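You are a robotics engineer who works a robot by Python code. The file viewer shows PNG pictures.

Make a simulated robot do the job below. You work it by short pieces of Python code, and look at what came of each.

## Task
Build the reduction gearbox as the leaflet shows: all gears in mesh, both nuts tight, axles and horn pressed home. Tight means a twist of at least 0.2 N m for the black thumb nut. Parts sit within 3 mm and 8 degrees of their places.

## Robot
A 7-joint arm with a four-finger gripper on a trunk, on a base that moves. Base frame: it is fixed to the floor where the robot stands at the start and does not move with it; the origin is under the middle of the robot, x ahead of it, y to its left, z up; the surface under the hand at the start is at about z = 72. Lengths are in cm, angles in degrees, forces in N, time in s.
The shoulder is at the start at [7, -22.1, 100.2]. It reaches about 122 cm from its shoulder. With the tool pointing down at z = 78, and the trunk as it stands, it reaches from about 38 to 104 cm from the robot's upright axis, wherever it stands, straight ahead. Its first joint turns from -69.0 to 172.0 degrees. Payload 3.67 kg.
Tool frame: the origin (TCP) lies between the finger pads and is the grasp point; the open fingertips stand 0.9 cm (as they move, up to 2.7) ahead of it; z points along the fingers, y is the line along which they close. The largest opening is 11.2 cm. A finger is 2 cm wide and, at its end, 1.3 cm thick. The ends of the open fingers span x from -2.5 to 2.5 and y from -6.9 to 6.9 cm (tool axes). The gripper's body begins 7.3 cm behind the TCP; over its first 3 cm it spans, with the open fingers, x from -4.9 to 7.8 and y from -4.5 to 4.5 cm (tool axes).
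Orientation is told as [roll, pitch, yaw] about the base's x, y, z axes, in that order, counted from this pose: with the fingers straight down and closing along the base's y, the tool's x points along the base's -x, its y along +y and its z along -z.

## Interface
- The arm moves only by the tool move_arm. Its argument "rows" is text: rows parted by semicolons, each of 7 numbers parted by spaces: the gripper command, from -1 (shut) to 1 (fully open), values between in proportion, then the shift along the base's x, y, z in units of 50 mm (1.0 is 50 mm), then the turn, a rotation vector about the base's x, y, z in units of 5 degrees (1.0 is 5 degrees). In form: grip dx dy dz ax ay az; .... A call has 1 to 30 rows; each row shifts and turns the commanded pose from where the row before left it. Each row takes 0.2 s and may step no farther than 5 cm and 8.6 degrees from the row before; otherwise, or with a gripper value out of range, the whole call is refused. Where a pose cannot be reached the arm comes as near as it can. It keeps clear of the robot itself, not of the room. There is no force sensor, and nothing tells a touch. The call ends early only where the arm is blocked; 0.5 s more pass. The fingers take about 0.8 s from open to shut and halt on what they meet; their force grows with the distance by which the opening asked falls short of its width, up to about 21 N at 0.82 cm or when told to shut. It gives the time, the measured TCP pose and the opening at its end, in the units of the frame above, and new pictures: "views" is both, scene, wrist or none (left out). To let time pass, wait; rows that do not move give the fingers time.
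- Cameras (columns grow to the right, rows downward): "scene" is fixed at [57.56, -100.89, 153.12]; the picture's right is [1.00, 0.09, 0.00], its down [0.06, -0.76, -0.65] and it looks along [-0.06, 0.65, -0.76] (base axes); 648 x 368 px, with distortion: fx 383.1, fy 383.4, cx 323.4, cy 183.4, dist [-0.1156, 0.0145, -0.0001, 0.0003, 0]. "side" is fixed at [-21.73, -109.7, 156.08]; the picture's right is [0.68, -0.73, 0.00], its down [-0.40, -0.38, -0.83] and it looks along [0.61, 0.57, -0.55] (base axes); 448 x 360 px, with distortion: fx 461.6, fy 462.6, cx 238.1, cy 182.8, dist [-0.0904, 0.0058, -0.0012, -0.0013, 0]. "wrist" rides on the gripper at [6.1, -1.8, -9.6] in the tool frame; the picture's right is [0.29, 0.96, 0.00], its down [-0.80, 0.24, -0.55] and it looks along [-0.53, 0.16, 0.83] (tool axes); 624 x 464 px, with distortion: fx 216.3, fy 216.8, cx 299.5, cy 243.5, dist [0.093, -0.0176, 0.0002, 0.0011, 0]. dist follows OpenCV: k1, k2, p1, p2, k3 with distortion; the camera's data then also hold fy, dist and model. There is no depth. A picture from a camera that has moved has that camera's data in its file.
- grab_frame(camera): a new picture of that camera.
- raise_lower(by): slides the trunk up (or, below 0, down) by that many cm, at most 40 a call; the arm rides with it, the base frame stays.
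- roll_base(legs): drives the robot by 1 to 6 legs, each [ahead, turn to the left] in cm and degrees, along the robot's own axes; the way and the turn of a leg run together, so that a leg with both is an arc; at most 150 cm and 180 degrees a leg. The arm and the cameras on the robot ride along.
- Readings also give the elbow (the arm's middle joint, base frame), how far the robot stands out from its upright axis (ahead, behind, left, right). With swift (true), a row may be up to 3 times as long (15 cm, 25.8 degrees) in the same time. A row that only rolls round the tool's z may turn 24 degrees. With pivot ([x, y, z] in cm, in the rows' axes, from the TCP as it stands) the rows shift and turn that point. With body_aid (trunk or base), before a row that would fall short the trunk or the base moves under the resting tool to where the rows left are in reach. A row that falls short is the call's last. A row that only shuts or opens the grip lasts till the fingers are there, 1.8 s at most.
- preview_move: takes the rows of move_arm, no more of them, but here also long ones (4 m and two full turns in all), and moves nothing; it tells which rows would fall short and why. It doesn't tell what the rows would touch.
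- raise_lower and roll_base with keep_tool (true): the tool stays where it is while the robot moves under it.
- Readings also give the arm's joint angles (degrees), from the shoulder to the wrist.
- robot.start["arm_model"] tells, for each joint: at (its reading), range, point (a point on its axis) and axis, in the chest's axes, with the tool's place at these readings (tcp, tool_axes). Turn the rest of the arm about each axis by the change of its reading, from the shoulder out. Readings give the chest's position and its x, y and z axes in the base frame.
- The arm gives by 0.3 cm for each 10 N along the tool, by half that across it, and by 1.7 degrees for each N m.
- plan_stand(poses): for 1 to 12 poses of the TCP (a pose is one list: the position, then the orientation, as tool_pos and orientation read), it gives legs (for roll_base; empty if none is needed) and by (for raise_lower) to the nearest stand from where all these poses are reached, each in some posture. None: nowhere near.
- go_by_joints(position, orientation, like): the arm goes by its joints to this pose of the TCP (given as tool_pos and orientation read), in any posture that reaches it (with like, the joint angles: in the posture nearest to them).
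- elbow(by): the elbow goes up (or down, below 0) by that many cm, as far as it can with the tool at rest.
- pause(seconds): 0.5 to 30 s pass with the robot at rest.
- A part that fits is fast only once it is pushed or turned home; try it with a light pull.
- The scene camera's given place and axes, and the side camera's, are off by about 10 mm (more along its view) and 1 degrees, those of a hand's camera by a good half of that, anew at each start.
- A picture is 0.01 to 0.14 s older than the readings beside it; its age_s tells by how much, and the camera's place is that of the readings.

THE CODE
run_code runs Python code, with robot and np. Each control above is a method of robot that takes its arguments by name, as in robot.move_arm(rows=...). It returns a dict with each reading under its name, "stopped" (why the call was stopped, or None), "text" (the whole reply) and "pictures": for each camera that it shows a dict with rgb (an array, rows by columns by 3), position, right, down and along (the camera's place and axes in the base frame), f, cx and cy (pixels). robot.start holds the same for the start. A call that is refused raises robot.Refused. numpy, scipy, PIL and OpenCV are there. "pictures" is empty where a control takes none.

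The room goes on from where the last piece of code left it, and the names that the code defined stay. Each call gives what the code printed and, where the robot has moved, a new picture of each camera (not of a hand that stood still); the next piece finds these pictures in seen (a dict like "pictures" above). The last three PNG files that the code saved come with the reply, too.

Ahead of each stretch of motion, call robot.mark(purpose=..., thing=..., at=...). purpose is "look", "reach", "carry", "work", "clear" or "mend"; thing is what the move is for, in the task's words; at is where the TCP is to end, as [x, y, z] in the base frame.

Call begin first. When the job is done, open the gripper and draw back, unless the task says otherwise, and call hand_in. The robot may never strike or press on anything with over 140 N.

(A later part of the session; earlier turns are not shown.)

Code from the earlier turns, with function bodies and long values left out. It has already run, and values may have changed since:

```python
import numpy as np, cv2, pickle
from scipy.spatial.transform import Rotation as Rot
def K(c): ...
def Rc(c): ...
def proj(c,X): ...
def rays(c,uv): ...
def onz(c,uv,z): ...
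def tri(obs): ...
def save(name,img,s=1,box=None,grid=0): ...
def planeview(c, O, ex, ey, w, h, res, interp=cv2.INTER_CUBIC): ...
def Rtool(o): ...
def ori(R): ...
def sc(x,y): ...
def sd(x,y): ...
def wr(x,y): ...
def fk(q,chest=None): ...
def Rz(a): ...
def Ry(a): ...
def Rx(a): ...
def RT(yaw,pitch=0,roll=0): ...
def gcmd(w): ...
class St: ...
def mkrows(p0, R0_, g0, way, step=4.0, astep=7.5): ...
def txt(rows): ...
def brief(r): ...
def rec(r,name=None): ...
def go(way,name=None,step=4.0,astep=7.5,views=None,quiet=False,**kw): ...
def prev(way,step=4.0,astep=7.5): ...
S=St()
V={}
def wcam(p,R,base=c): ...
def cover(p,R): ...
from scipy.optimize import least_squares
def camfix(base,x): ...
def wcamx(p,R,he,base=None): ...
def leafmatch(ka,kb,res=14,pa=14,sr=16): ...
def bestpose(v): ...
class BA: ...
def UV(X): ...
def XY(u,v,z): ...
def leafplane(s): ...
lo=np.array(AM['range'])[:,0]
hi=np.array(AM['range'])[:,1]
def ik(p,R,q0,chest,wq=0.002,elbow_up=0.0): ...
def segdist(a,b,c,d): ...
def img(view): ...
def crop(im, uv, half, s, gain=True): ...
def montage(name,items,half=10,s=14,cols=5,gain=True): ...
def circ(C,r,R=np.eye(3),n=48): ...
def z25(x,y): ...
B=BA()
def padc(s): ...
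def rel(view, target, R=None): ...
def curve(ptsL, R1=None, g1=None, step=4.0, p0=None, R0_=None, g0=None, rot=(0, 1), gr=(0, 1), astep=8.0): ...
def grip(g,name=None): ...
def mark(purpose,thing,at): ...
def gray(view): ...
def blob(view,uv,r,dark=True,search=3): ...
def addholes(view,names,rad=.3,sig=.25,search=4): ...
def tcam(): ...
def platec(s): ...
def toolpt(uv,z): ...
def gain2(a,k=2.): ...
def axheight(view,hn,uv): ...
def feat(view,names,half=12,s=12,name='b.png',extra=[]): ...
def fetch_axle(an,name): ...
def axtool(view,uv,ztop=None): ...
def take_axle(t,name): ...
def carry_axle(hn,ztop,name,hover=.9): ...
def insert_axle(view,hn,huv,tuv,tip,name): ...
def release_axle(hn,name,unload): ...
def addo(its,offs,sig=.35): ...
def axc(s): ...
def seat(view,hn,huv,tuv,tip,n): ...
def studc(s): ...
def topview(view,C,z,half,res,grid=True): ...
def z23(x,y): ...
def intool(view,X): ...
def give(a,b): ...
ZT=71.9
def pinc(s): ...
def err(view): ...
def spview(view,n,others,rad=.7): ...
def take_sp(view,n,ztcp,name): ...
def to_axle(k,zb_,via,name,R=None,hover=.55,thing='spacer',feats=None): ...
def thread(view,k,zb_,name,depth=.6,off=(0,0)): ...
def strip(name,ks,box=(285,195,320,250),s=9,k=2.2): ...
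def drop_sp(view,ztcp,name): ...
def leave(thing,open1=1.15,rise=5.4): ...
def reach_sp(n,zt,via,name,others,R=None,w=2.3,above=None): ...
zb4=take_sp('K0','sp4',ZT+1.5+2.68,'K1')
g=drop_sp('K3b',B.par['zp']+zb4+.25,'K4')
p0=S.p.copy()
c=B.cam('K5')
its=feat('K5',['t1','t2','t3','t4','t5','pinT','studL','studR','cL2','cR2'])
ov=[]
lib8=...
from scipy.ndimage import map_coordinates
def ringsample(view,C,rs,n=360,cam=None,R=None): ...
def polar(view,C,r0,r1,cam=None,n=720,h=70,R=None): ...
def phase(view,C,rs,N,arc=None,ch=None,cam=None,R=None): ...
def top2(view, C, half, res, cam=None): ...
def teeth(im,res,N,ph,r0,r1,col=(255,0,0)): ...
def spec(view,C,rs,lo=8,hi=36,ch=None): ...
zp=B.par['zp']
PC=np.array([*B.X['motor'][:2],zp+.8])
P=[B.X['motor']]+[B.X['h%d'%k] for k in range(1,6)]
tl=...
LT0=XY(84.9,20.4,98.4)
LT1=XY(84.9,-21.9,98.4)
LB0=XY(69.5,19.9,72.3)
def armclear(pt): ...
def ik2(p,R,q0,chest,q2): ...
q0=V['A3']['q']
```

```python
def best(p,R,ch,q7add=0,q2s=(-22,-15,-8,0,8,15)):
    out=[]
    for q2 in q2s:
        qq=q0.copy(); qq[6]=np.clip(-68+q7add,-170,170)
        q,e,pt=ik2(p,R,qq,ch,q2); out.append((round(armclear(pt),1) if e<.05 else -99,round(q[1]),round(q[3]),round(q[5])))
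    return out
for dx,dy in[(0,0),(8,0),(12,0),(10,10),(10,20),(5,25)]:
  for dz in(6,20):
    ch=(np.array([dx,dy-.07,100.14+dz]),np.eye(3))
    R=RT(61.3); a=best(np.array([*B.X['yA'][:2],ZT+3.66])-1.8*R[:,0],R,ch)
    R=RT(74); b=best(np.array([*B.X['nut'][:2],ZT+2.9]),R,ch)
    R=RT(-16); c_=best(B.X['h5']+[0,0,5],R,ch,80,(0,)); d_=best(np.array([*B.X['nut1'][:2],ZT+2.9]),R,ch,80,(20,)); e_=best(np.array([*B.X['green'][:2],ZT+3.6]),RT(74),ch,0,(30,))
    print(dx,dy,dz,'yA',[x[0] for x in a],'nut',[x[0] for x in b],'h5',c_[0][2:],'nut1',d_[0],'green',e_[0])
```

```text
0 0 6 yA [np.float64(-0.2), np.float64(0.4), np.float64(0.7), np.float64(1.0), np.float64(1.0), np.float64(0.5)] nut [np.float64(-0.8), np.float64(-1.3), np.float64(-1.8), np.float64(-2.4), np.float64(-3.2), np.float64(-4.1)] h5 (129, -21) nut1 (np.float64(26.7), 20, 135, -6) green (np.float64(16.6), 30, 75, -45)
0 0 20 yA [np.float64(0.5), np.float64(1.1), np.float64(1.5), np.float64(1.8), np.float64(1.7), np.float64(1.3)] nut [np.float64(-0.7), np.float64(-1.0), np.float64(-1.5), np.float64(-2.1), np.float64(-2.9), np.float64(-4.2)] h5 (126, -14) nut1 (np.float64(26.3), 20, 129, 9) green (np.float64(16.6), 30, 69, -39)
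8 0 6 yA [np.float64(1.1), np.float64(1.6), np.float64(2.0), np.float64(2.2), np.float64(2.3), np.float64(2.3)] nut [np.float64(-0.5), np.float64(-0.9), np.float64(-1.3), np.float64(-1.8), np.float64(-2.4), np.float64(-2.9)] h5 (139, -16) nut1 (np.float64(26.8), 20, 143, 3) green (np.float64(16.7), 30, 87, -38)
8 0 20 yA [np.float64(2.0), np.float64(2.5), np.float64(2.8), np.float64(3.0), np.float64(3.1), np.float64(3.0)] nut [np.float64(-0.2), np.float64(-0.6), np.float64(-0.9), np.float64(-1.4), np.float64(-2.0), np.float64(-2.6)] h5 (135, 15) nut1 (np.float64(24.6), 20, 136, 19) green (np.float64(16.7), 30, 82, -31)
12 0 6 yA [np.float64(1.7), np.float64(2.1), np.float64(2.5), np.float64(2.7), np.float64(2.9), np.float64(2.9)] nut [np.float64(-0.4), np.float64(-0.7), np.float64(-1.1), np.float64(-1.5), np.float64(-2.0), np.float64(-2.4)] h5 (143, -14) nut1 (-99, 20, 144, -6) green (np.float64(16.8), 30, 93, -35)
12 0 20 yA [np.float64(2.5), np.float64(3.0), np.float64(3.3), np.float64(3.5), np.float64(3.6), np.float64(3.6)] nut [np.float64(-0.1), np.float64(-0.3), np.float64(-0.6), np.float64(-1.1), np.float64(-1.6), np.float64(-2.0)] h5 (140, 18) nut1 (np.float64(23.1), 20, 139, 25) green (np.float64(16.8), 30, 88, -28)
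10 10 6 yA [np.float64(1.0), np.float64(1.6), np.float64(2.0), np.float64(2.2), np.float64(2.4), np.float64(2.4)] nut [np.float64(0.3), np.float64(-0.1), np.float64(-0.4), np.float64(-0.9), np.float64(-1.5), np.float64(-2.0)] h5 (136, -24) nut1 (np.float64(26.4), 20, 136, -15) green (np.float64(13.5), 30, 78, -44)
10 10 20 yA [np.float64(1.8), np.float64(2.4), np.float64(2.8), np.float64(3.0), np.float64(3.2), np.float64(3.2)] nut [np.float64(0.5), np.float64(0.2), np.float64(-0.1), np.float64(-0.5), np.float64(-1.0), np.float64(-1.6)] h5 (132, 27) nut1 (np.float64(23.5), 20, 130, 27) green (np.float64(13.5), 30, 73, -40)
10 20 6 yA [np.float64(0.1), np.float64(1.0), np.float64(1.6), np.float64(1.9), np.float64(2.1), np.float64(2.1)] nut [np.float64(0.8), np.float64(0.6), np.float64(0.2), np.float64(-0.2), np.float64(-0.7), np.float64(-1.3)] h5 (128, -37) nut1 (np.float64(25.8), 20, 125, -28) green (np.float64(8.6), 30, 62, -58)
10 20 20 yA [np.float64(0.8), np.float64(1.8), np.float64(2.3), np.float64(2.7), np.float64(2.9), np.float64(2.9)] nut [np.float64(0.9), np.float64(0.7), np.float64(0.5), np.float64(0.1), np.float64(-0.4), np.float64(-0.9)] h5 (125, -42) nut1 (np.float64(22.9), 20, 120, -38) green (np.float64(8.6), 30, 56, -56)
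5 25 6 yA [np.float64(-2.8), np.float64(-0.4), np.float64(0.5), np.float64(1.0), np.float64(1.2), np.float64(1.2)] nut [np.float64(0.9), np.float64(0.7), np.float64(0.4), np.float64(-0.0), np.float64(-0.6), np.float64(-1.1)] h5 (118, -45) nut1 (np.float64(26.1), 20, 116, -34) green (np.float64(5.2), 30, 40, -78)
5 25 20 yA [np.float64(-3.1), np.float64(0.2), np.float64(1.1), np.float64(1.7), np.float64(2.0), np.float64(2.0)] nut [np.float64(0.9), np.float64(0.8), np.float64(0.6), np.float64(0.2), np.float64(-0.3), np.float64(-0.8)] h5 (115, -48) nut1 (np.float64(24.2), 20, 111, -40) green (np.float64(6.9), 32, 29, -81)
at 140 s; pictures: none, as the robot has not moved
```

```python
RY=RT(61.3); GXG=1.82
tg=np.array([*B.X['yA'][:2],ZT+1.02+2.66])-GXG*RY[:,0]; mark('reach','yellow gear',tg)
e0=err('K5')
r=robot.raise_lower(by=12); brief(r); S.p=S.p+[0,0,12]; rec(r)
r=robot.roll_base(legs=[[8,0]]); print(r['text']); rec(r)
```

```text
t 141.6 pos [55.3, -35.3, 99.35] ori [0.0, 0.3, -16.0] open 2.59 q [156.4, 13.7, -9.8, 128.5, -18.8, -27.1, 18.3] chest [-0.01, -0.01, 118.1] stopped None
time: 142.9
tool_pos: [63.4, -35.31, 99.41]
orientation: [0.0, 0.4, -16.0]
opening: 2.59
joint angles: [156.5, 13.8, -9.8, 128.5, -18.8, -27.2, 18.3]
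elbow: [38.61, -34.8, 162.78]
trunk travel left (down, up): [-62.9, 21.1]
robot x, y, heading: [8.17, 0.19, -0.1]
stands out: [61.0, 28.0, 30.0, 42.6]
chest position: [8.13, -0.02, 118.12]
chest axes: [[1.0, 0.0006, -0.0011], [-0.0006, 1.0, 0.0006], [0.0011, -0.0006, 1.0]]
at 143 s; pictures: scene, wrist, side
```

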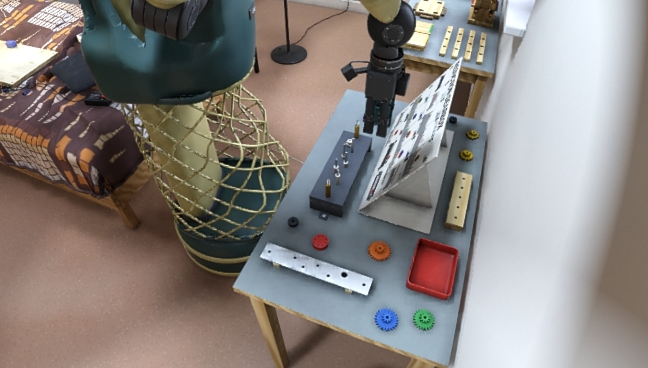

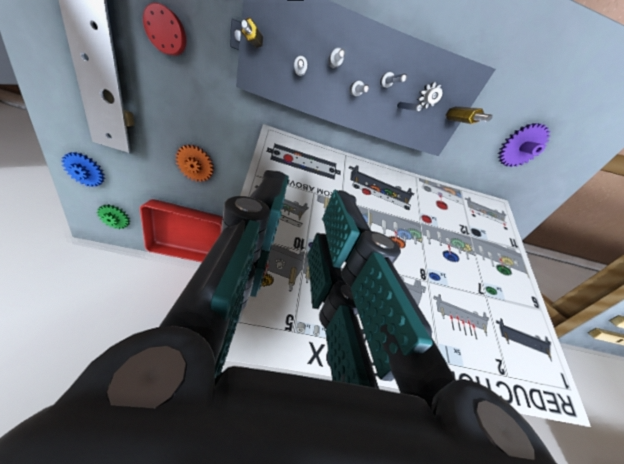

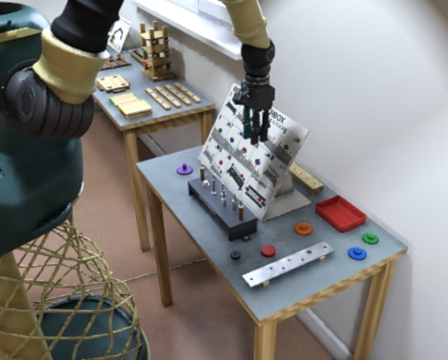

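```python
def regseen(name,r):
    rr=dict(r); rr['pictures']={'wrist':robot.grab_frame(camera='wrist')['pictures']['wrist']}; rec(rr,name)
S.p=S.p+[8.1,0,0]; regseen('M0',r); print(err('M0'),e0)
its=feat('M0',['t5','t3','pinT','studL','purple','orange','blue','green','leafTL','leafBR','cL2','cR1','plate_big','leafBL','studR'])
```

```text
[ 0.1822213  -0.23325473 -0.12481614] [ 0.1230475  -0.24073057 -0.02056012]
at 143 s; pictures: b.png
```

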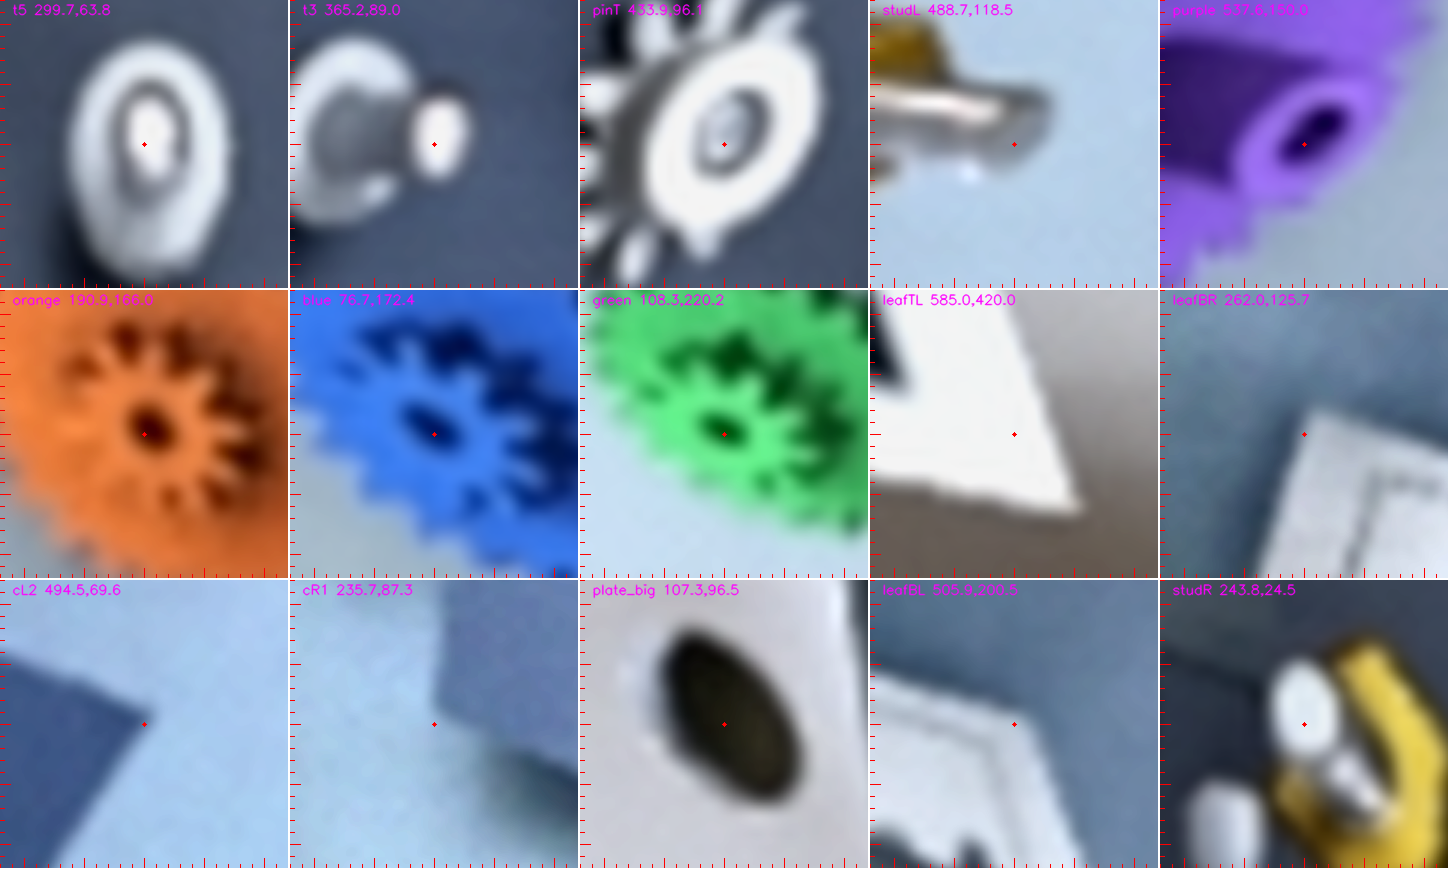

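```python
addo(its,[(.5,-.8),(.4,-.65),(.6,-1.0),(.7,-.6),(.7,-.8),(.5,-.25),(-.15,-.4),(-.1,-.3),(6,6.7),None,(1.2,-.8),(-.3,-.8),(.1,-.5),(1.3,-.7),(.1,-1.3)],.4); B.solve(verbose=False); B.show('leaf'); print(B.dv['M0'].round(2))
LT0=B.X['leafTL']+XY(.25,0,0); LT1=B.X['leafTR']+XY(.25,0,0)
ERR=np.array([0.1,-0.25,-0.08]); pc=tg-ERR; u0,v0,z0=UV(S.p); u1,v1,z1=UV(pc); print(UV(pc))
r=go(curve([XY(77,-9,103.8),XY(85.5,1,105.3),XY(92,8.8,102),XY(u1-.3,v1,95),XY(u1,v1,86)],R1=RY,g1=gcmd(3.3),rot=(.05,.7)),'M1')
print('gap',armclear(fk(V['M1']['q'],V['M1']['chest'])[2]))
Rq=S.R; q,e,pt=ik2(tg,Rq,V['M1']['q'],V['M1']['chest'],V['M1']['q'][1]); print('gap at grasp',armclear(pt),q.round())
its=feat('M1',['yA','yB','nut','stFL'])
```

```text
leafBL [72.38 -0.39 72.61] [0.14 0.27 0.3 ] uv [69.7 19.6 72.6]
leafBR [ 61.1  -40.69  72.62] [0.06 0.06 0.14] uv [ 70.  -22.3  72.6]
leafTL [86.81 -4.33 98.5 ] [0.17 0.2  0.11] uv [84.6 19.8 98.5]
leafTR [ 75.43 -44.71  98.43] [0.15 0.18 0.18] uv [ 84.8 -22.2  98.4]
[ 0.05 -0.01 -0.03 -0.03 -0.02 -0.02]
[94.27389664 11.89720354 75.66      ]
t 146.9 pos [94.13, -14.9, 85.98] ori [0.0, 0.0, 61.3] open 3.28 q [118.9, 10.9, 22.3, 82.5, -36.2, -44.9, -32.0] chest [8.08, 0.03, 118.02] stopped None
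   err [ 0.23 -0.35 -0.02] [0. 0. 0.]
gap 9.424329032461056
gap at grasp 2.97835468136649 [110.  11.  23.  79. -41. -41. -29.]
at 147 s; pictures: scene, wrist, side, b.png
```

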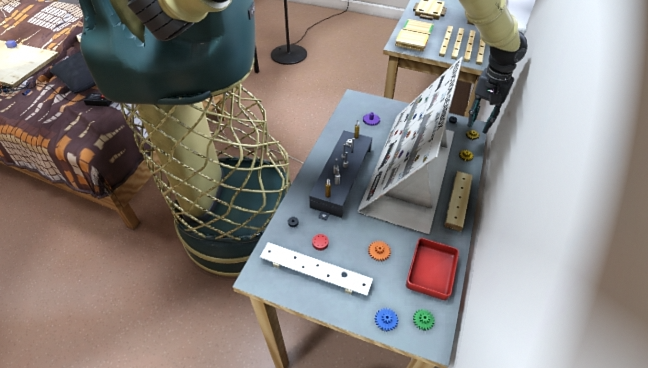

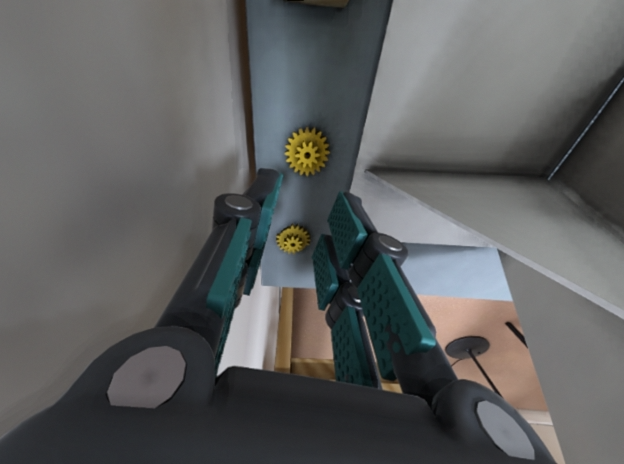

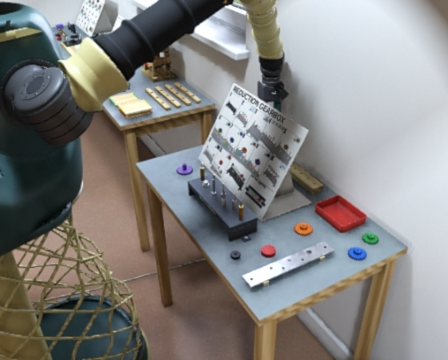

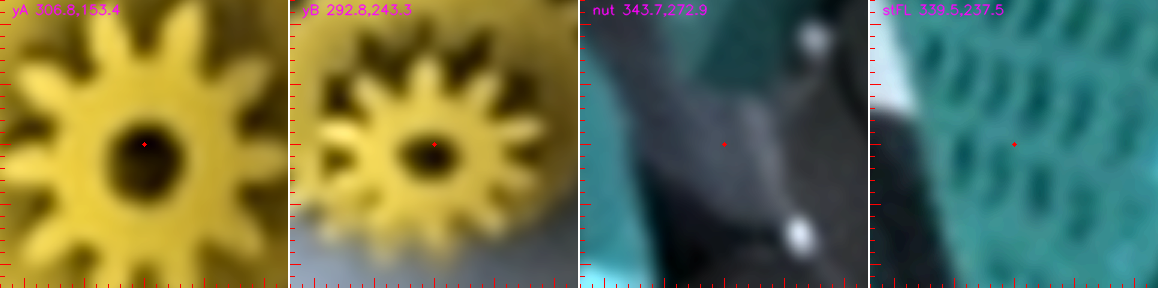

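```python
addo(its,[(.05,1.5),(-.55,1.0)],.3); B.solve(verbose=False); B.show('y')
tl=[]
for n in('yA','yB'):
    X=B.X[n]; print(n,spec('M1',X,[1.0,1.1]),spec('M1',[*X[:2],ZT+.75],[2.0,2.1],lo=15))
    im=top2('M1',X,3,60); teeth(im,60,10,phase('M1',X,[1.0,1.1],10)[0],1.2,1.4); tl.append(im)
    im=top2('M1',[*X[:2],ZT+.75],3,60); teeth(im,60,20,phase('M1',[*X[:2],ZT+.75],[2.0,2.1],20)[0],2.2,2.5); tl.append(im)
save('a.png',np.hstack(tl))
```

```text
yA [ 93.15 -16.3   73.6 ] [0.04 0.06 0.09] uv [94.  10.  73.6]
yB [96.8  -6.57 73.47] [0.09 0.22 0.31] uv [94.9 20.4 73.5]
yA [(10, np.float64(56.1), np.float64(25.6)), (9, np.float64(13.7), np.float64(36.4)), (20, np.float64(13.1), np.float64(7.2))] [(20, np.float64(48.0), np.float64(7.6)), (19, np.float64(14.0), np.float64(10.9)), (21, np.float64(8.9), np.float64(10.0))]
yB [(10, np.float64(46.2), np.float64(7.4)), (9, np.float64(21.8), np.float64(18.4)), (11, np.float64(14.1), np.float64(26.4))] [(20, np.float64(22.9), np.float64(7.5)), (16, np.float64(11.0), np.float64(13.9)), (21, np.float64(10.5), np.float64(2.4))]
at 147 s; pictures: a.png
```

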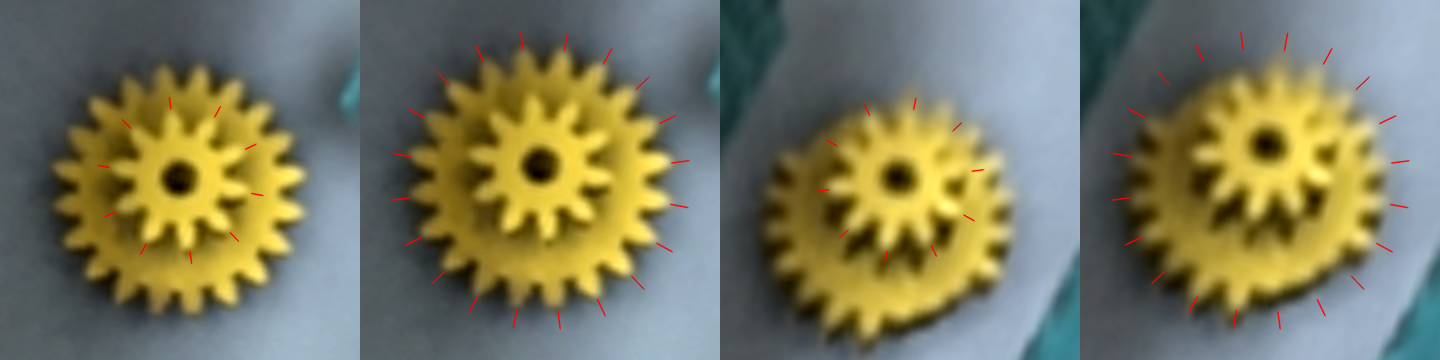

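```python
RY=RT(61.6)
tgY=np.array([*B.X['yA'][:2],ZT+1.02+2.66])-GXG*RY[:,0]
pc=rel('M1',tgY+[0,0,.9])
r=go([(pc+[0,0,2],RY,None,3.8),(pc,None,gcmd(3.1),2)],'M2')
print('gap',armclear(fk(V['M2']['q'],V['M2']['chest'])[2]))
its=feat('M2',['yA','yB','nut','stFL'])
save('a.png',gain2(img('M2'),1.5),7,(240,140,380,260),grid=10)
```

```text
t 148.0 pos [93.97, -14.93, 76.29] ori [0.1, 0.0, 61.6] open 3.1 q [111.3, 9.1, 20.6, 79.5, -36.9, -39.5, -32.1] chest [8.09, 0.03, 118.03] stopped None
   err [ 0.23 -0.54 -0.24] [0.05 0.09 0.  ]
gap 3.2975083790412487
at 148 s; pictures: scene, wrist, side, b.png, a.png
```

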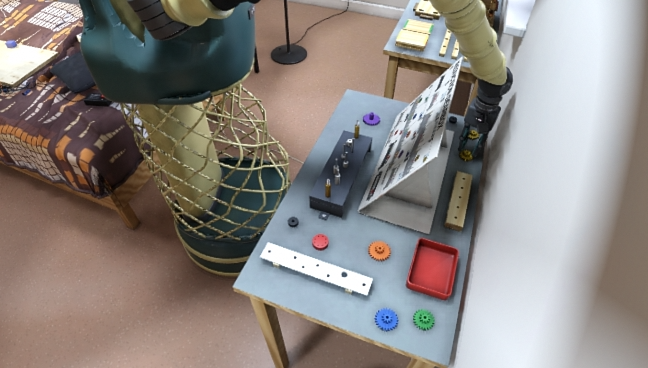

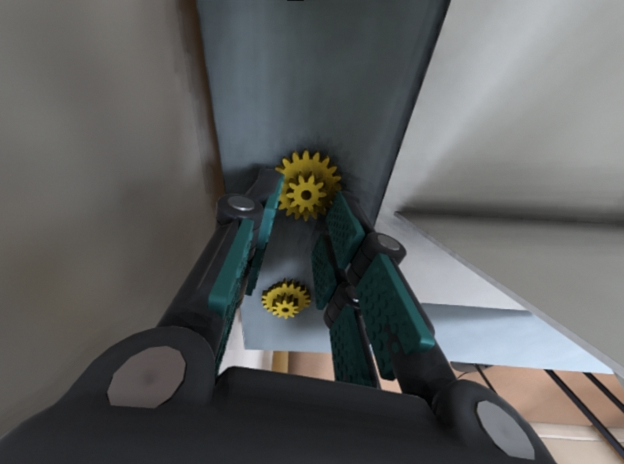

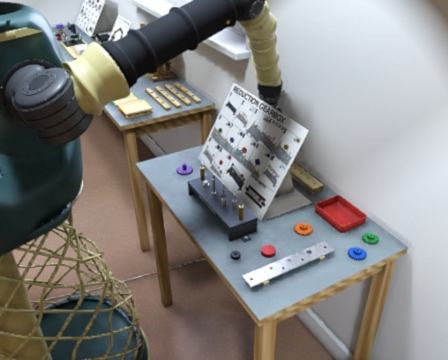

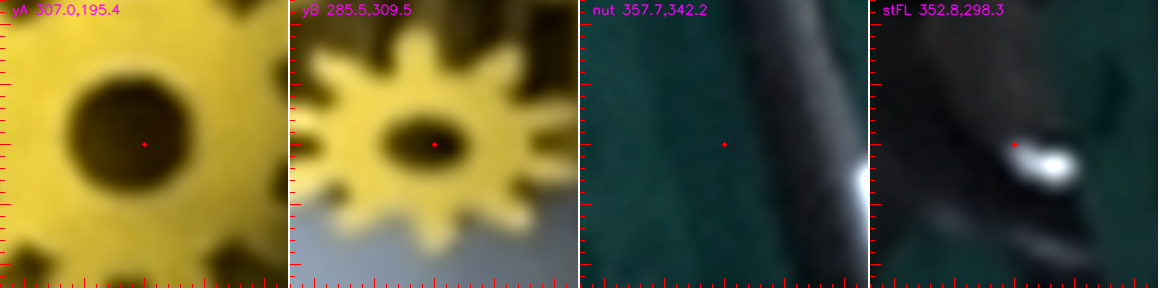

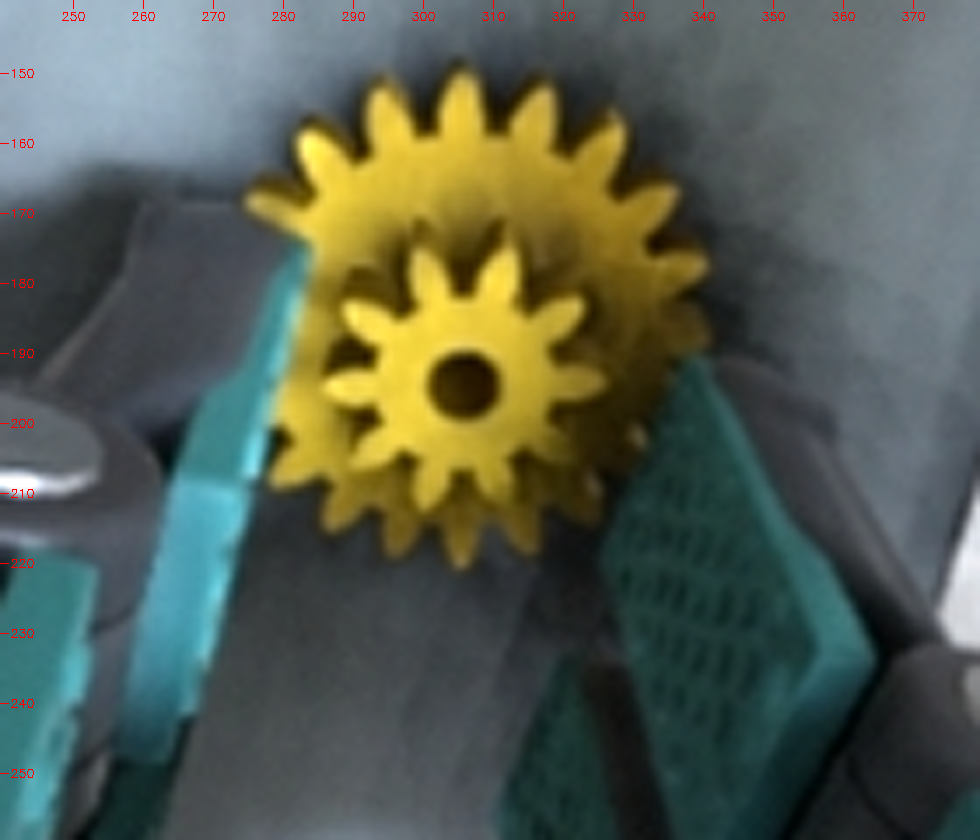

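```python
addo(its,[(-1.2,-.8),(-.8,0)],.25); B.solve(verbose=False); B.show('yA')
t=intool('M2',B.X['yA']); print(t.round(2))
for dz in(.7,.8,.9,1.0):
    C=B.X['yA']-[0,0,dz]; print(dz,[np.round(phase('M2',C,[2.0,2.1],20,arc=a,ch=[1,1,-2]),1).tolist() for a in[(170,230),(230,290),(270,330),(30,100)]])
print('pinion',phase('M2',B.X['yA'],[1.0,1.1],10))
p,R=B.pose('M2'); d=S.R@np.array([t[0]-GXG,t[1],0]); d[2]=B.X['yA'][2]-.62+2.66-p[2]; print(d.round(2))
r=go([(S.p+d,None,gcmd(2.9),.4),(None,None,None)],'M3')
r=grip(-1,'M4')
save('a.png',gain2(np.hstack([img(k)[150:250,260:360] for k in('M3','M4')]),1.6),7)
```

```text
yA [ 93.16 -16.32  73.61] [0.03 0.05 0.09] uv [94.  10.  73.6]
[ 1.72 -0.07  2.65]
0.7 [[10.0, 24.6], [7.4, 43.6], [5.4, 36.8], [6.7, 12.2]]
0.8 [[9.1, 24.7], [7.3, 43.4], [5.9, 37.5], [7.0, 17.3]]
0.9 [[8.2, 24.6], [7.3, 42.2], [6.5, 37.7], [7.3, 21.6]]
1.0 [[7.3, 24.3], [7.3, 40.1], [7.0, 37.2], [7.6, 24.2]]
pinion (np.float64(25.720280630075727), np.float64(45.67745379150142))
[ 0.11  0.06 -0.61]
t 149.0 pos [93.98, -14.76, 75.86] ori [0.2, 0.0, 61.6] open 2.87 q [110.8, 8.9, 20.7, 79.0, -36.8, -39.5, -32.1] chest [8.12, 0.03, 118.02] stopped None
   err [ 0.13 -0.43 -0.06] [0.1  0.18 0.  ]
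t 149.7 pos [94.01, -14.8, 75.9] ori [0.2, 0.0, 61.6] open 2.24 q [110.8, 9.0, 20.7, 79.0, -36.8, -39.5, -32.2] chest [8.12, 0.03, 118.02] stopped None
at 150 s; pictures: scene, wrist, side, a.png
```

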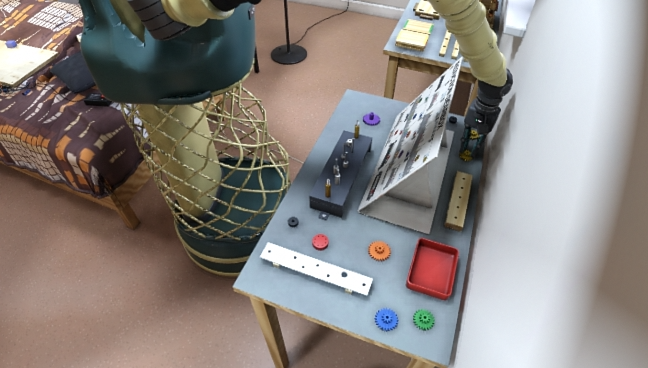

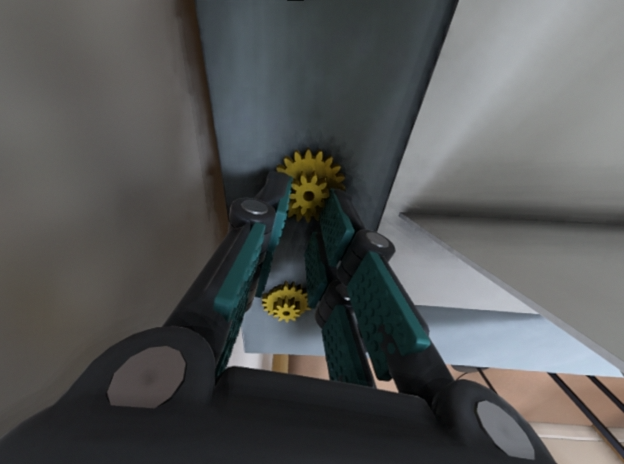

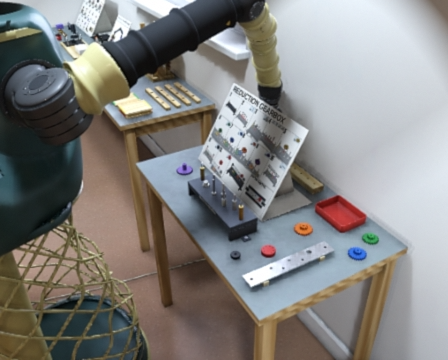

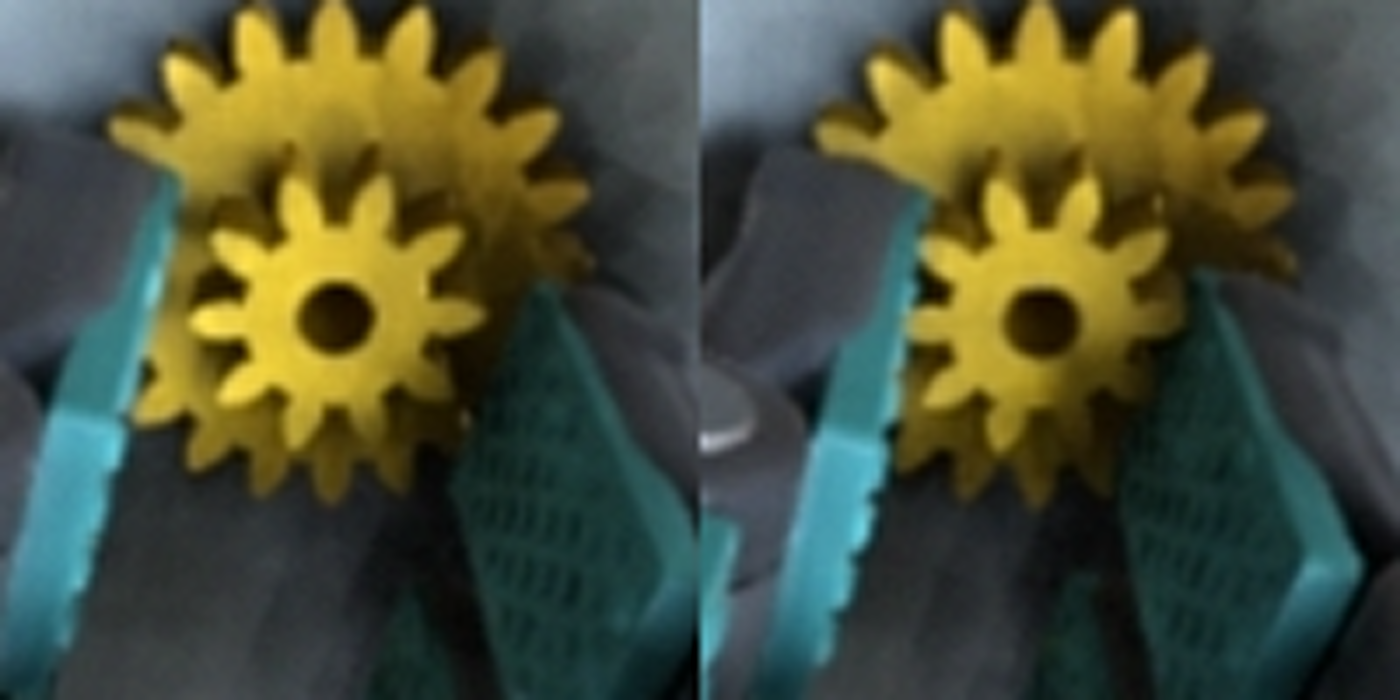

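```python
def held(view,z,uv0=None,gx=GXG):
    tc=tcam(); uv0=proj(tc,[gx,0,z])[0] if uv0 is None else uv0
    uv,rr,con=blob(view,uv0,5.6,search=3); return onz(tc,uv,z)[0],uv,rr
zt=(B.pose('M3')[0][2]+B.pose('M4')[0][2])/2-B.X['yA'][2]; print(zt)
G,uv,rr=held('M4',zt); print(G.round(3),uv,rr)
def toolphase(view,G,N,dz=1.0,ch=(1,1,-2),arc=(-75,75)):
    return phase(view,G+[0,0,dz],[N/10,N/10+.1],N,arc=(arc[0]%360,arc[1]%360),ch=ch,cam=tcam())
pht=toolphase('M4',G,20); print('wheel phase in tool',pht)
# tool angle a (from tool x towards tool y) lies at world angle yaw+180-a
print('world',(61.6+180-pht[0])%18)
R1=RT(-28.5); tgP=B.X['h1']-R1@np.array([G[0],G[1],zt+1.7]); mark('carry','yellow gear',tgP)
u0,v0,z0=UV(S.p); u1,v1,_=UV(tgP+[8.1,0,0]); print(u1,v1)
p1=S.p+[0,0,1.5]
r=go([(p1,None,None,1.5)]+curve([XY(u0-.2,v0,85),XY(u0-.6,v0,94),XY(91.5,9.5,102.5),XY(85,4.5,106.3),XY(77,-1.5,105),XY(u1,v1,101.8)],p0=p1,R1=R1,rot=(.4,1.0)),'M5')
print(held('M5',zt))
r=robot.roll_base(legs=[[-8,0]]); brief(r); S.p=S.p-[8.1,0,0]; rec(r)
r=robot.raise_lower(by=-12); brief(r); S.p=S.p-[0,0,12]; rec(r)
regseen('M6',r); print(err('M6'))
its=feat('M6',['t5','t4','t3','t2','pinT','studL','purple','orange','cL2','cR2'])
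```

```text
2.226832742120962
[1.835 0.076 2.227] [309.10727818 196.30625541] 5.6202826
wheel phase in tool (np.float64(16.907082153468714), np.float64(30.408360388175204))
world 8.692917846531287
72.23426832771663 -4.664574230504318
t 153.8 pos [68.31, -24.54, 101.61] ori [-0.3, 0.4, -28.6] open 2.24 q [154.3, 4.2, -0.3, 123.6, -7.2, -31.2, 32.8] chest [8.13, 0.01, 118.06] stopped None
   err [ 0.16 -0.15 -0.19] [-0.07  0.49 -0.1 ]
(array([ 1.84233114, -0.02957066,  2.22683274]), array([307.35017983, 195.66844779]), np.float32(5.671552))
t 155.3 pos [60.35, -24.51, 101.72] ori [-0.1, 0.2, -28.6] open 2.24 q [154.4, 4.3, -0.4, 123.8, -7.3, -30.9, 32.7] chest [0.03, -0.11, 118.12] stopped None
t 157.4 pos [60.45, -24.55, 89.75] ori [-0.1, 0.2, -28.6] open 2.24 q [154.2, 4.3, -0.4, 123.7, -7.3, -30.8, 32.6] chest [0.05, 0.04, 106.19] stopped None
[ 0.3730017  -0.14697659 -0.15097272]
at 157 s; pictures: scene, wrist, side, b.png
```

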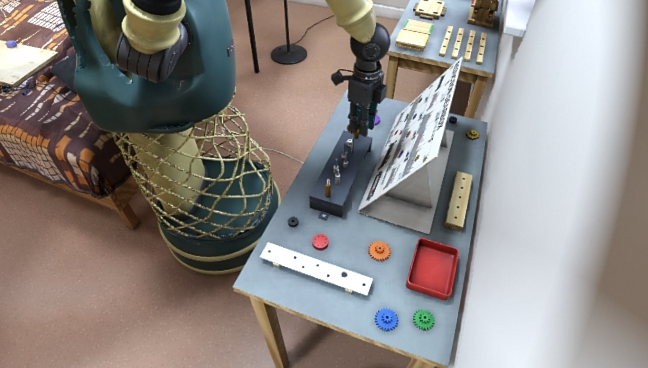

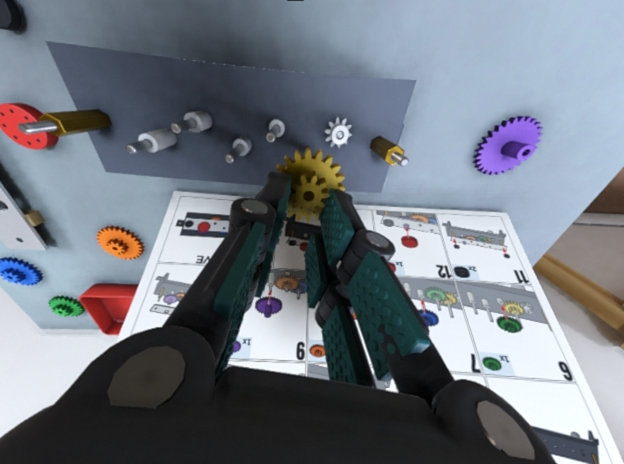

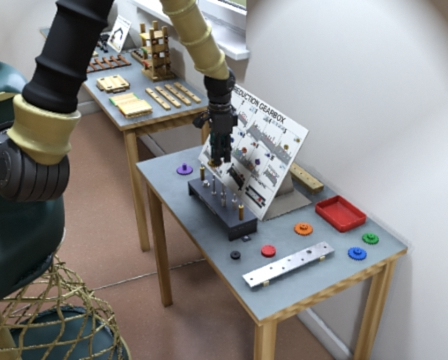

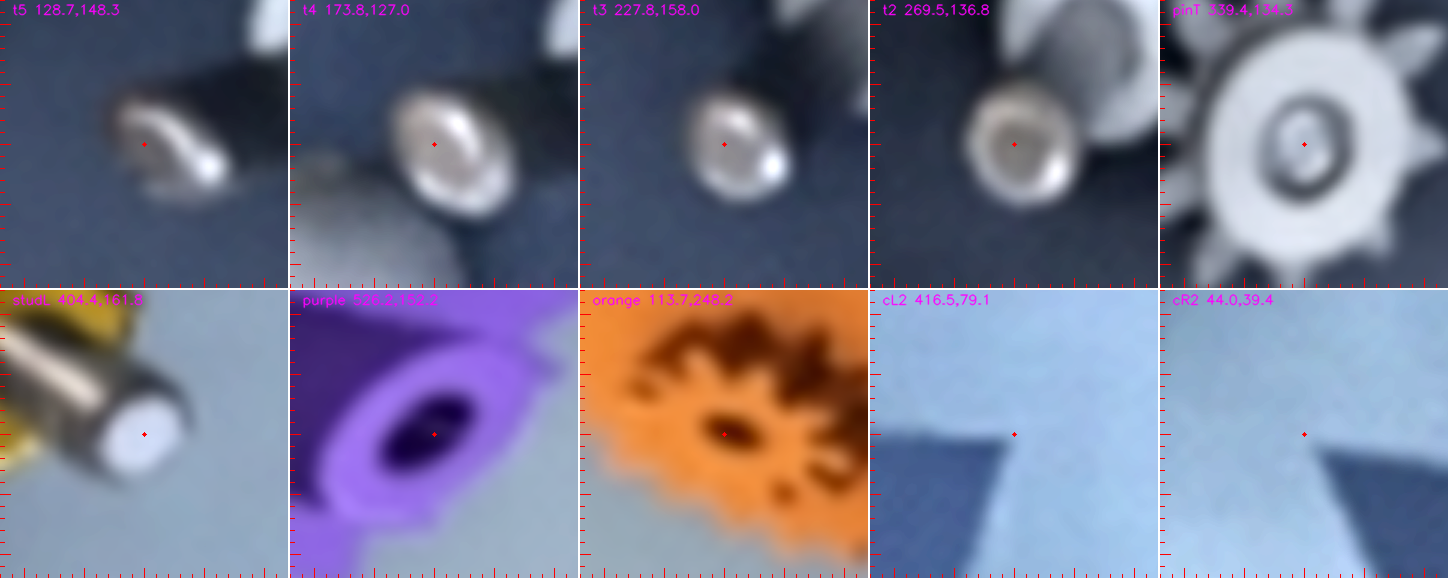

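```python
addo(its,[(.7,.8),(1.1,.85),(.9,.3),(.45,.3),(.15,.4),(-.3,.1),(-.6,0),(.7,0),(-.1,.25),(.9,1.0)],.4); B.solve(verbose=False); print(B.dv['M6'].round(2))
lib9=r'''
from scipy.optimize import minimize
def outline(N,ph,n=7):
    # tooth flanks and tip of a module 2 mm gear, as points and outward normals
    rp=N/10; P=[];Nn=[]
    rs=np.linspace(rp-.17,rp+.17,n); hw=np.interp(rs-rp,[-.2,-.08,0,.1,.2],[.15,.15,.135,.095,.035])
    for k in range(N):
        a=np.radians(ph+360/N*k); e=np.array([np.cos(a),np.sin(a)]); t=np.array([-e[1],e[0]])
        for sg in(-1,1):
            for r_,h in zip(rs,hw):
                P.append(e*r_+sg*t*h); nn=sg*t+e*max(0,(r_-rp+.05))*2.5; Nn.append(nn/np.linalg.norm(nn))
    return np.array(P),np.array(Nn)
def score_edges(cam,im,C,P,Nn,R=np.eye(3),eps=.045):
    a=proj(cam,C+np.c_[P-Nn*eps,np.zeros(len(P))]@R.T); b=proj(cam,C+np.c_[P+Nn*eps,np.zeros(len(P))]@R.T)
    return map_coordinates(im,[a[:,1],a[:,0]],order=1)-map_coordinates(im,[b[:,1],b[:,0]],order=1)
def lum(view,ch=(1,1,1),s=4):
    g=np.log(np.clip(img(view).astype(np.float32)@np.array(ch,np.float32),0,None)+12); return g
def fitbore(view,cam,C0,rad=.33):
    g=lum(view); a=np.linspace(0,2*np.pi,48,endpoint=False); E=np.c_[np.cos(a),np.sin(a)]
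    gs=cv2.resize(g,None,fx=1,fy=1)
    def f(x):
        C=np.array([x[0],x[1],C0[2]]); pa=proj(cam,C+np.c_[E*(x[2]-.04),np.zeros(48)]); pb=proj(cam,C+np.c_[E*(x[2]+.04),np.zeros(48)])
        d=map_coordinates(co,[pb[:,1],pb[:,0]],order=3,prefilter=False)-map_coordinates(co,[pa[:,1],pa[:,0]],order=3,prefilter=False)
        return -np.tanh(d/.6).mean()
    from scipy.ndimage import spline_filter
    co=spline_filter(g)
    bs=min((minimize(f,[C0[0]+i,C0[1]+j,rad],method='Nelder-Mead',options=dict(xatol=1e-3,fatol=1e-5,initial_simplex=np.array([C0[0]+i,C0[1]+j,rad])+np.vstack([np.zeros(3),np.eye(3)*.03]))) for i in(-.08,.08) for j in(-.08,.08)),key=lambda s:s.fun)
    return np.array([bs.x[0],bs.x[1],C0[2]]),round(bs.x[2],3),round(-bs.fun,2)
def gearpoly(cam,C,N,ph):
    rp=N/10; pts=[]
    for k in range(N):
        a=np.radians(ph+360/N*k); e=np.array([np.cos(a),np.sin(a),0]); t=np.array([-e[1],e[0],0])
        for dr,h in[(-.25,-.15),(-.08,-.15),(0,-.135),(.1,-.095),(.2,-.035),(.2,.035),(.1,.095),(0,.135),(-.08,.15),(-.25,.15)]: pts.append(C+e*(rp+dr)+t*h)
    pts.append(pts[0]); return proj(cam,pts)
'''
open('lib9.py','w').write(lib9); exec(lib9)
tc=tcam(); ov=[]
for k in('M3','M4','M5','M6'):
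    G,rr,sc_=fitbore(k,tc,np.array([1.83,0,zt])); 
    pw=[toolphase(k,G,20,arc=a)[0] for a in[(-70,-20),(-25,25),(20,60)]]; pp=phase(k,G,[1.0,1.08],10,arc=(300,60),cam=tc)[0]
    print(k,G.round(3),rr,sc_,np.round(pw,1),round(pp,1))
    ov.append((k,k,(308,185),[proj(tc,circ(G,.33)),gearpoly(tc,G,10,pp),gearpoly(tc,G+[0,0,1],20,pw[1])]))
montage('a.png',ov[1:],half=42,s=6,cols=3)
zp=B.par['zp']; PC=np.array([*B.X['motor'][:2],zp+.72])
print('white',phase('M6',PC,[.95,1.0,1.05],10),[phase('M6',PC,[.95,1.0,1.05],10,arc=a)[0] for a in[(60,180),(150,270),(240,360)]])
c=B.cam('M6'); montage('c.png',[('w','M6',proj(c,PC)[0],[gearpoly(c,PC,10,34.2)])],half=22,s=12)
```

```text
[-0.04 -0.02  0.04  0.03 -0.02 -0.05]
M3 [ 1.877 -0.035  2.227] 0.284 0.96 [0.5 0.2 0.3] 0.9
M4 [1.855 0.023 2.227] 0.284 0.93 [ 0.4 18.  17.9] 0.2
M5 [1.861 0.018 2.227] 0.297 0.87 [ 1.  16.9 16.3] 0.7
M6 [1.859 0.018 2.227] 0.29 0.9 [ 1.3 17.  16.7] 0.7
white (np.float64(34.207358367942476), np.float64(83.90196408630914)) [np.float64(34.451789070623306), np.float64(33.77201892056926), np.float64(33.94817320952524)]
at 157 s; pictures: a.png, c.png
```

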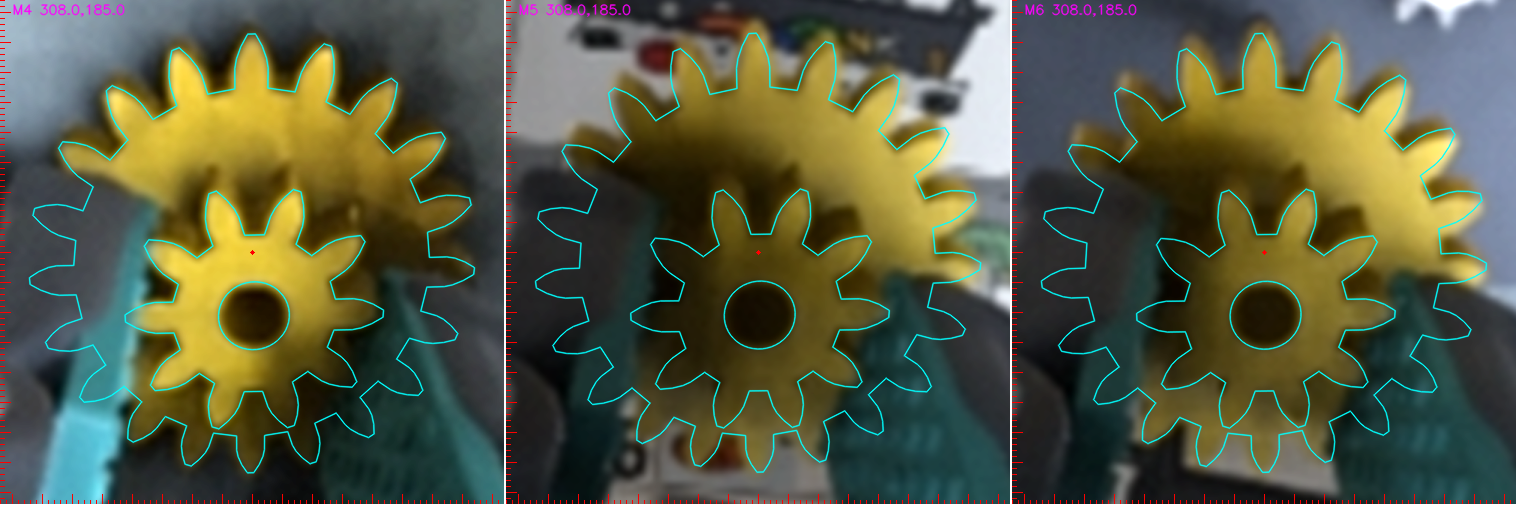

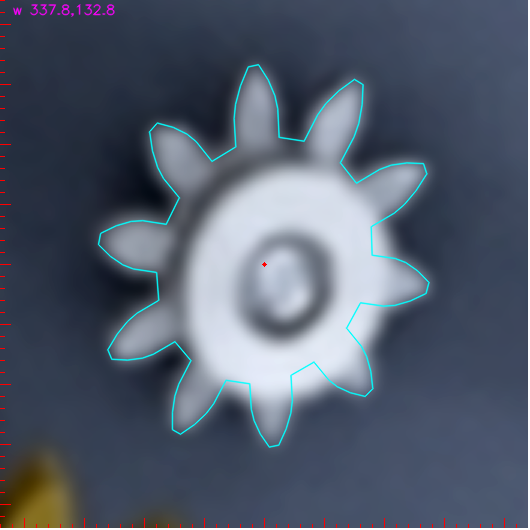

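```python
G=np.array([1.858,.02,zt]); GB=G+[0,0,1.7]
def goto_pt(view,ptool,X,R=None,**kw):
    # command that puts the tool point ptool on X, judged from the pose measured in view
    p,Rm=B.pose(view); Rn=S.R if R is None else R; Ra=Rn@V[view]['cR'].T@Rm
    return V[view]['cp']+(np.array(X)-Ra@ptool-p)
R1=RT(-28.5)
pc=goto_pt('M6',GB,B.X['t1']+[0,0,.4],R1)
r=go([(pc+[0,0,.8],R1,None,1.5),(pc,None,None,.8)],'M7')
its=feat('M7',['t5','t4','t3','t2','pinT','studL','purple','orange','cL2','cR2'])
```

```text
t 158.4 pos [60.04, -24.31, 86.8] ori [-0.1, 0.2, -28.6] open 2.24 q [151.5, 3.9, -0.4, 124.5, -7.1, -27.3, 32.8] chest [0.03, 0.03, 106.18] stopped None
   err [ 0.27 -0.13 -0.03] [ 0.01  0.22 -0.1 ]
at 158 s; pictures: scene, wrist, side, b.png
```

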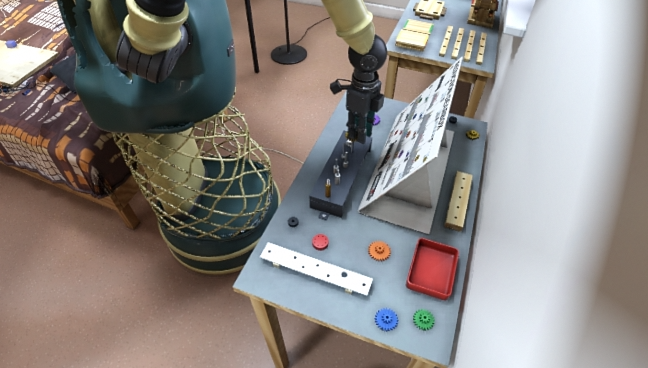

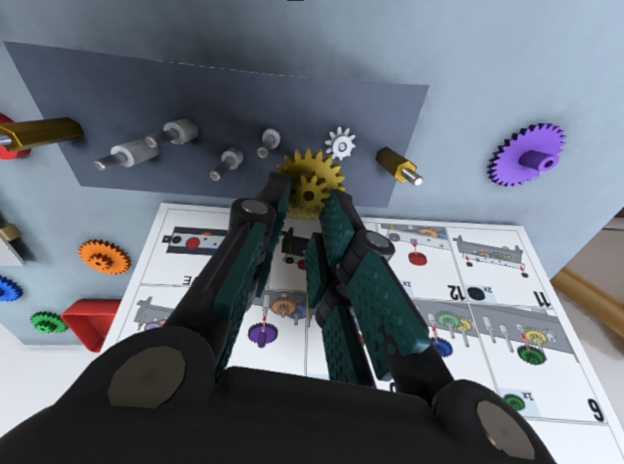

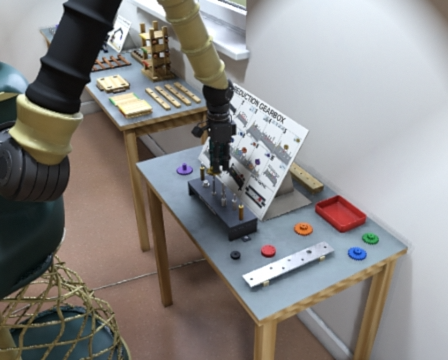

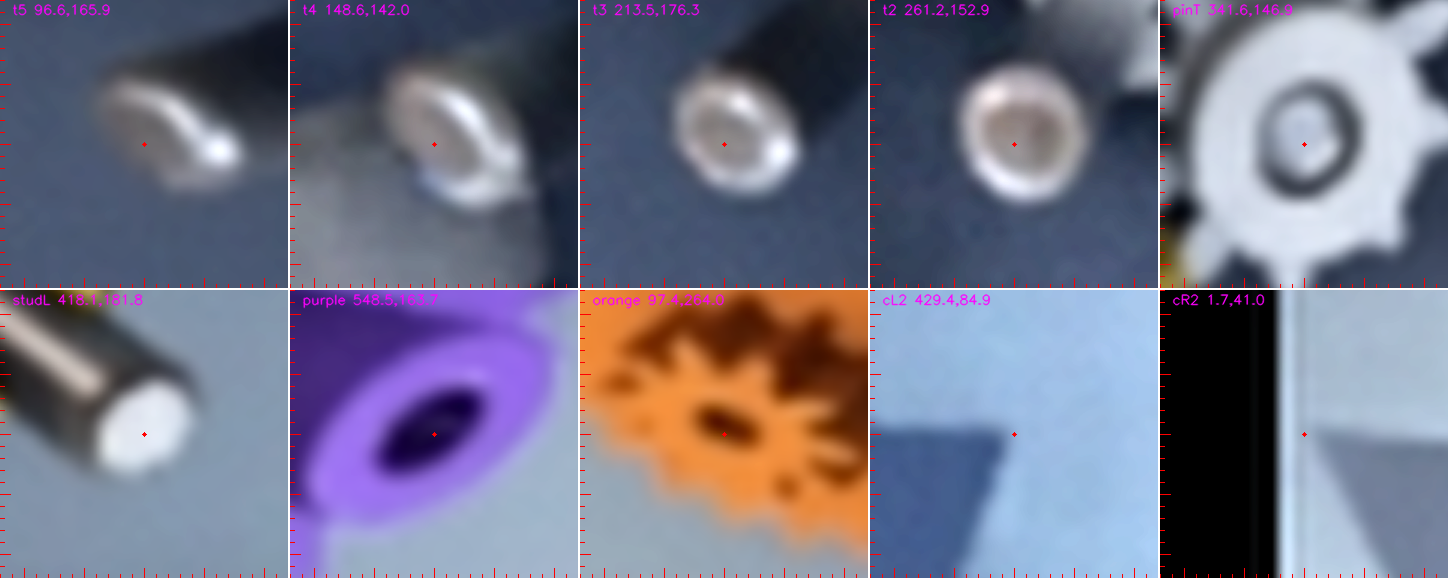

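```python
addo(its,[(.4,-.35),(.6,-.5),(.45,-.6),(.7,-.7),(.45,-.4),(0,-.55),(-.35,-.25),(.35,-.7),(0,-.6),None],.35); B.solve(verbose=False)
mark('work','yellow gear',B.X['h1']-R1@GB)
g=thread('M7',1,GB[2],'M8',depth=.45,off=GB[:2])
G2,rr,sc_=fitbore('M8',tcam(),G); print(G2.round(3))
save('a.png',gain2(np.hstack([img(k)[140:240,265:355] for k in('M7','M8')]),1.6),7)
```

```text
axle in tool [ 1.81 -0.01  4.46] [ 0.01 -0.02  0.04  0.02 -0.04  0.02]
t 159.5 pos [60.13, -24.27, 85.78] ori [-0.1, 0.2, -28.6] open 2.24 q [150.4, 3.8, -0.4, 124.5, -7.1, -26.2, 32.8] chest [0.06, 0.03, 106.18] stopped None
   err [ 0.33 -0.04 -0.07] [ 0.01  0.22 -0.1 ]
give [ 0.    0.06 -0.11]
[1.831 0.022 2.227]
at 160 s; pictures: scene, wrist, side, a.png
```

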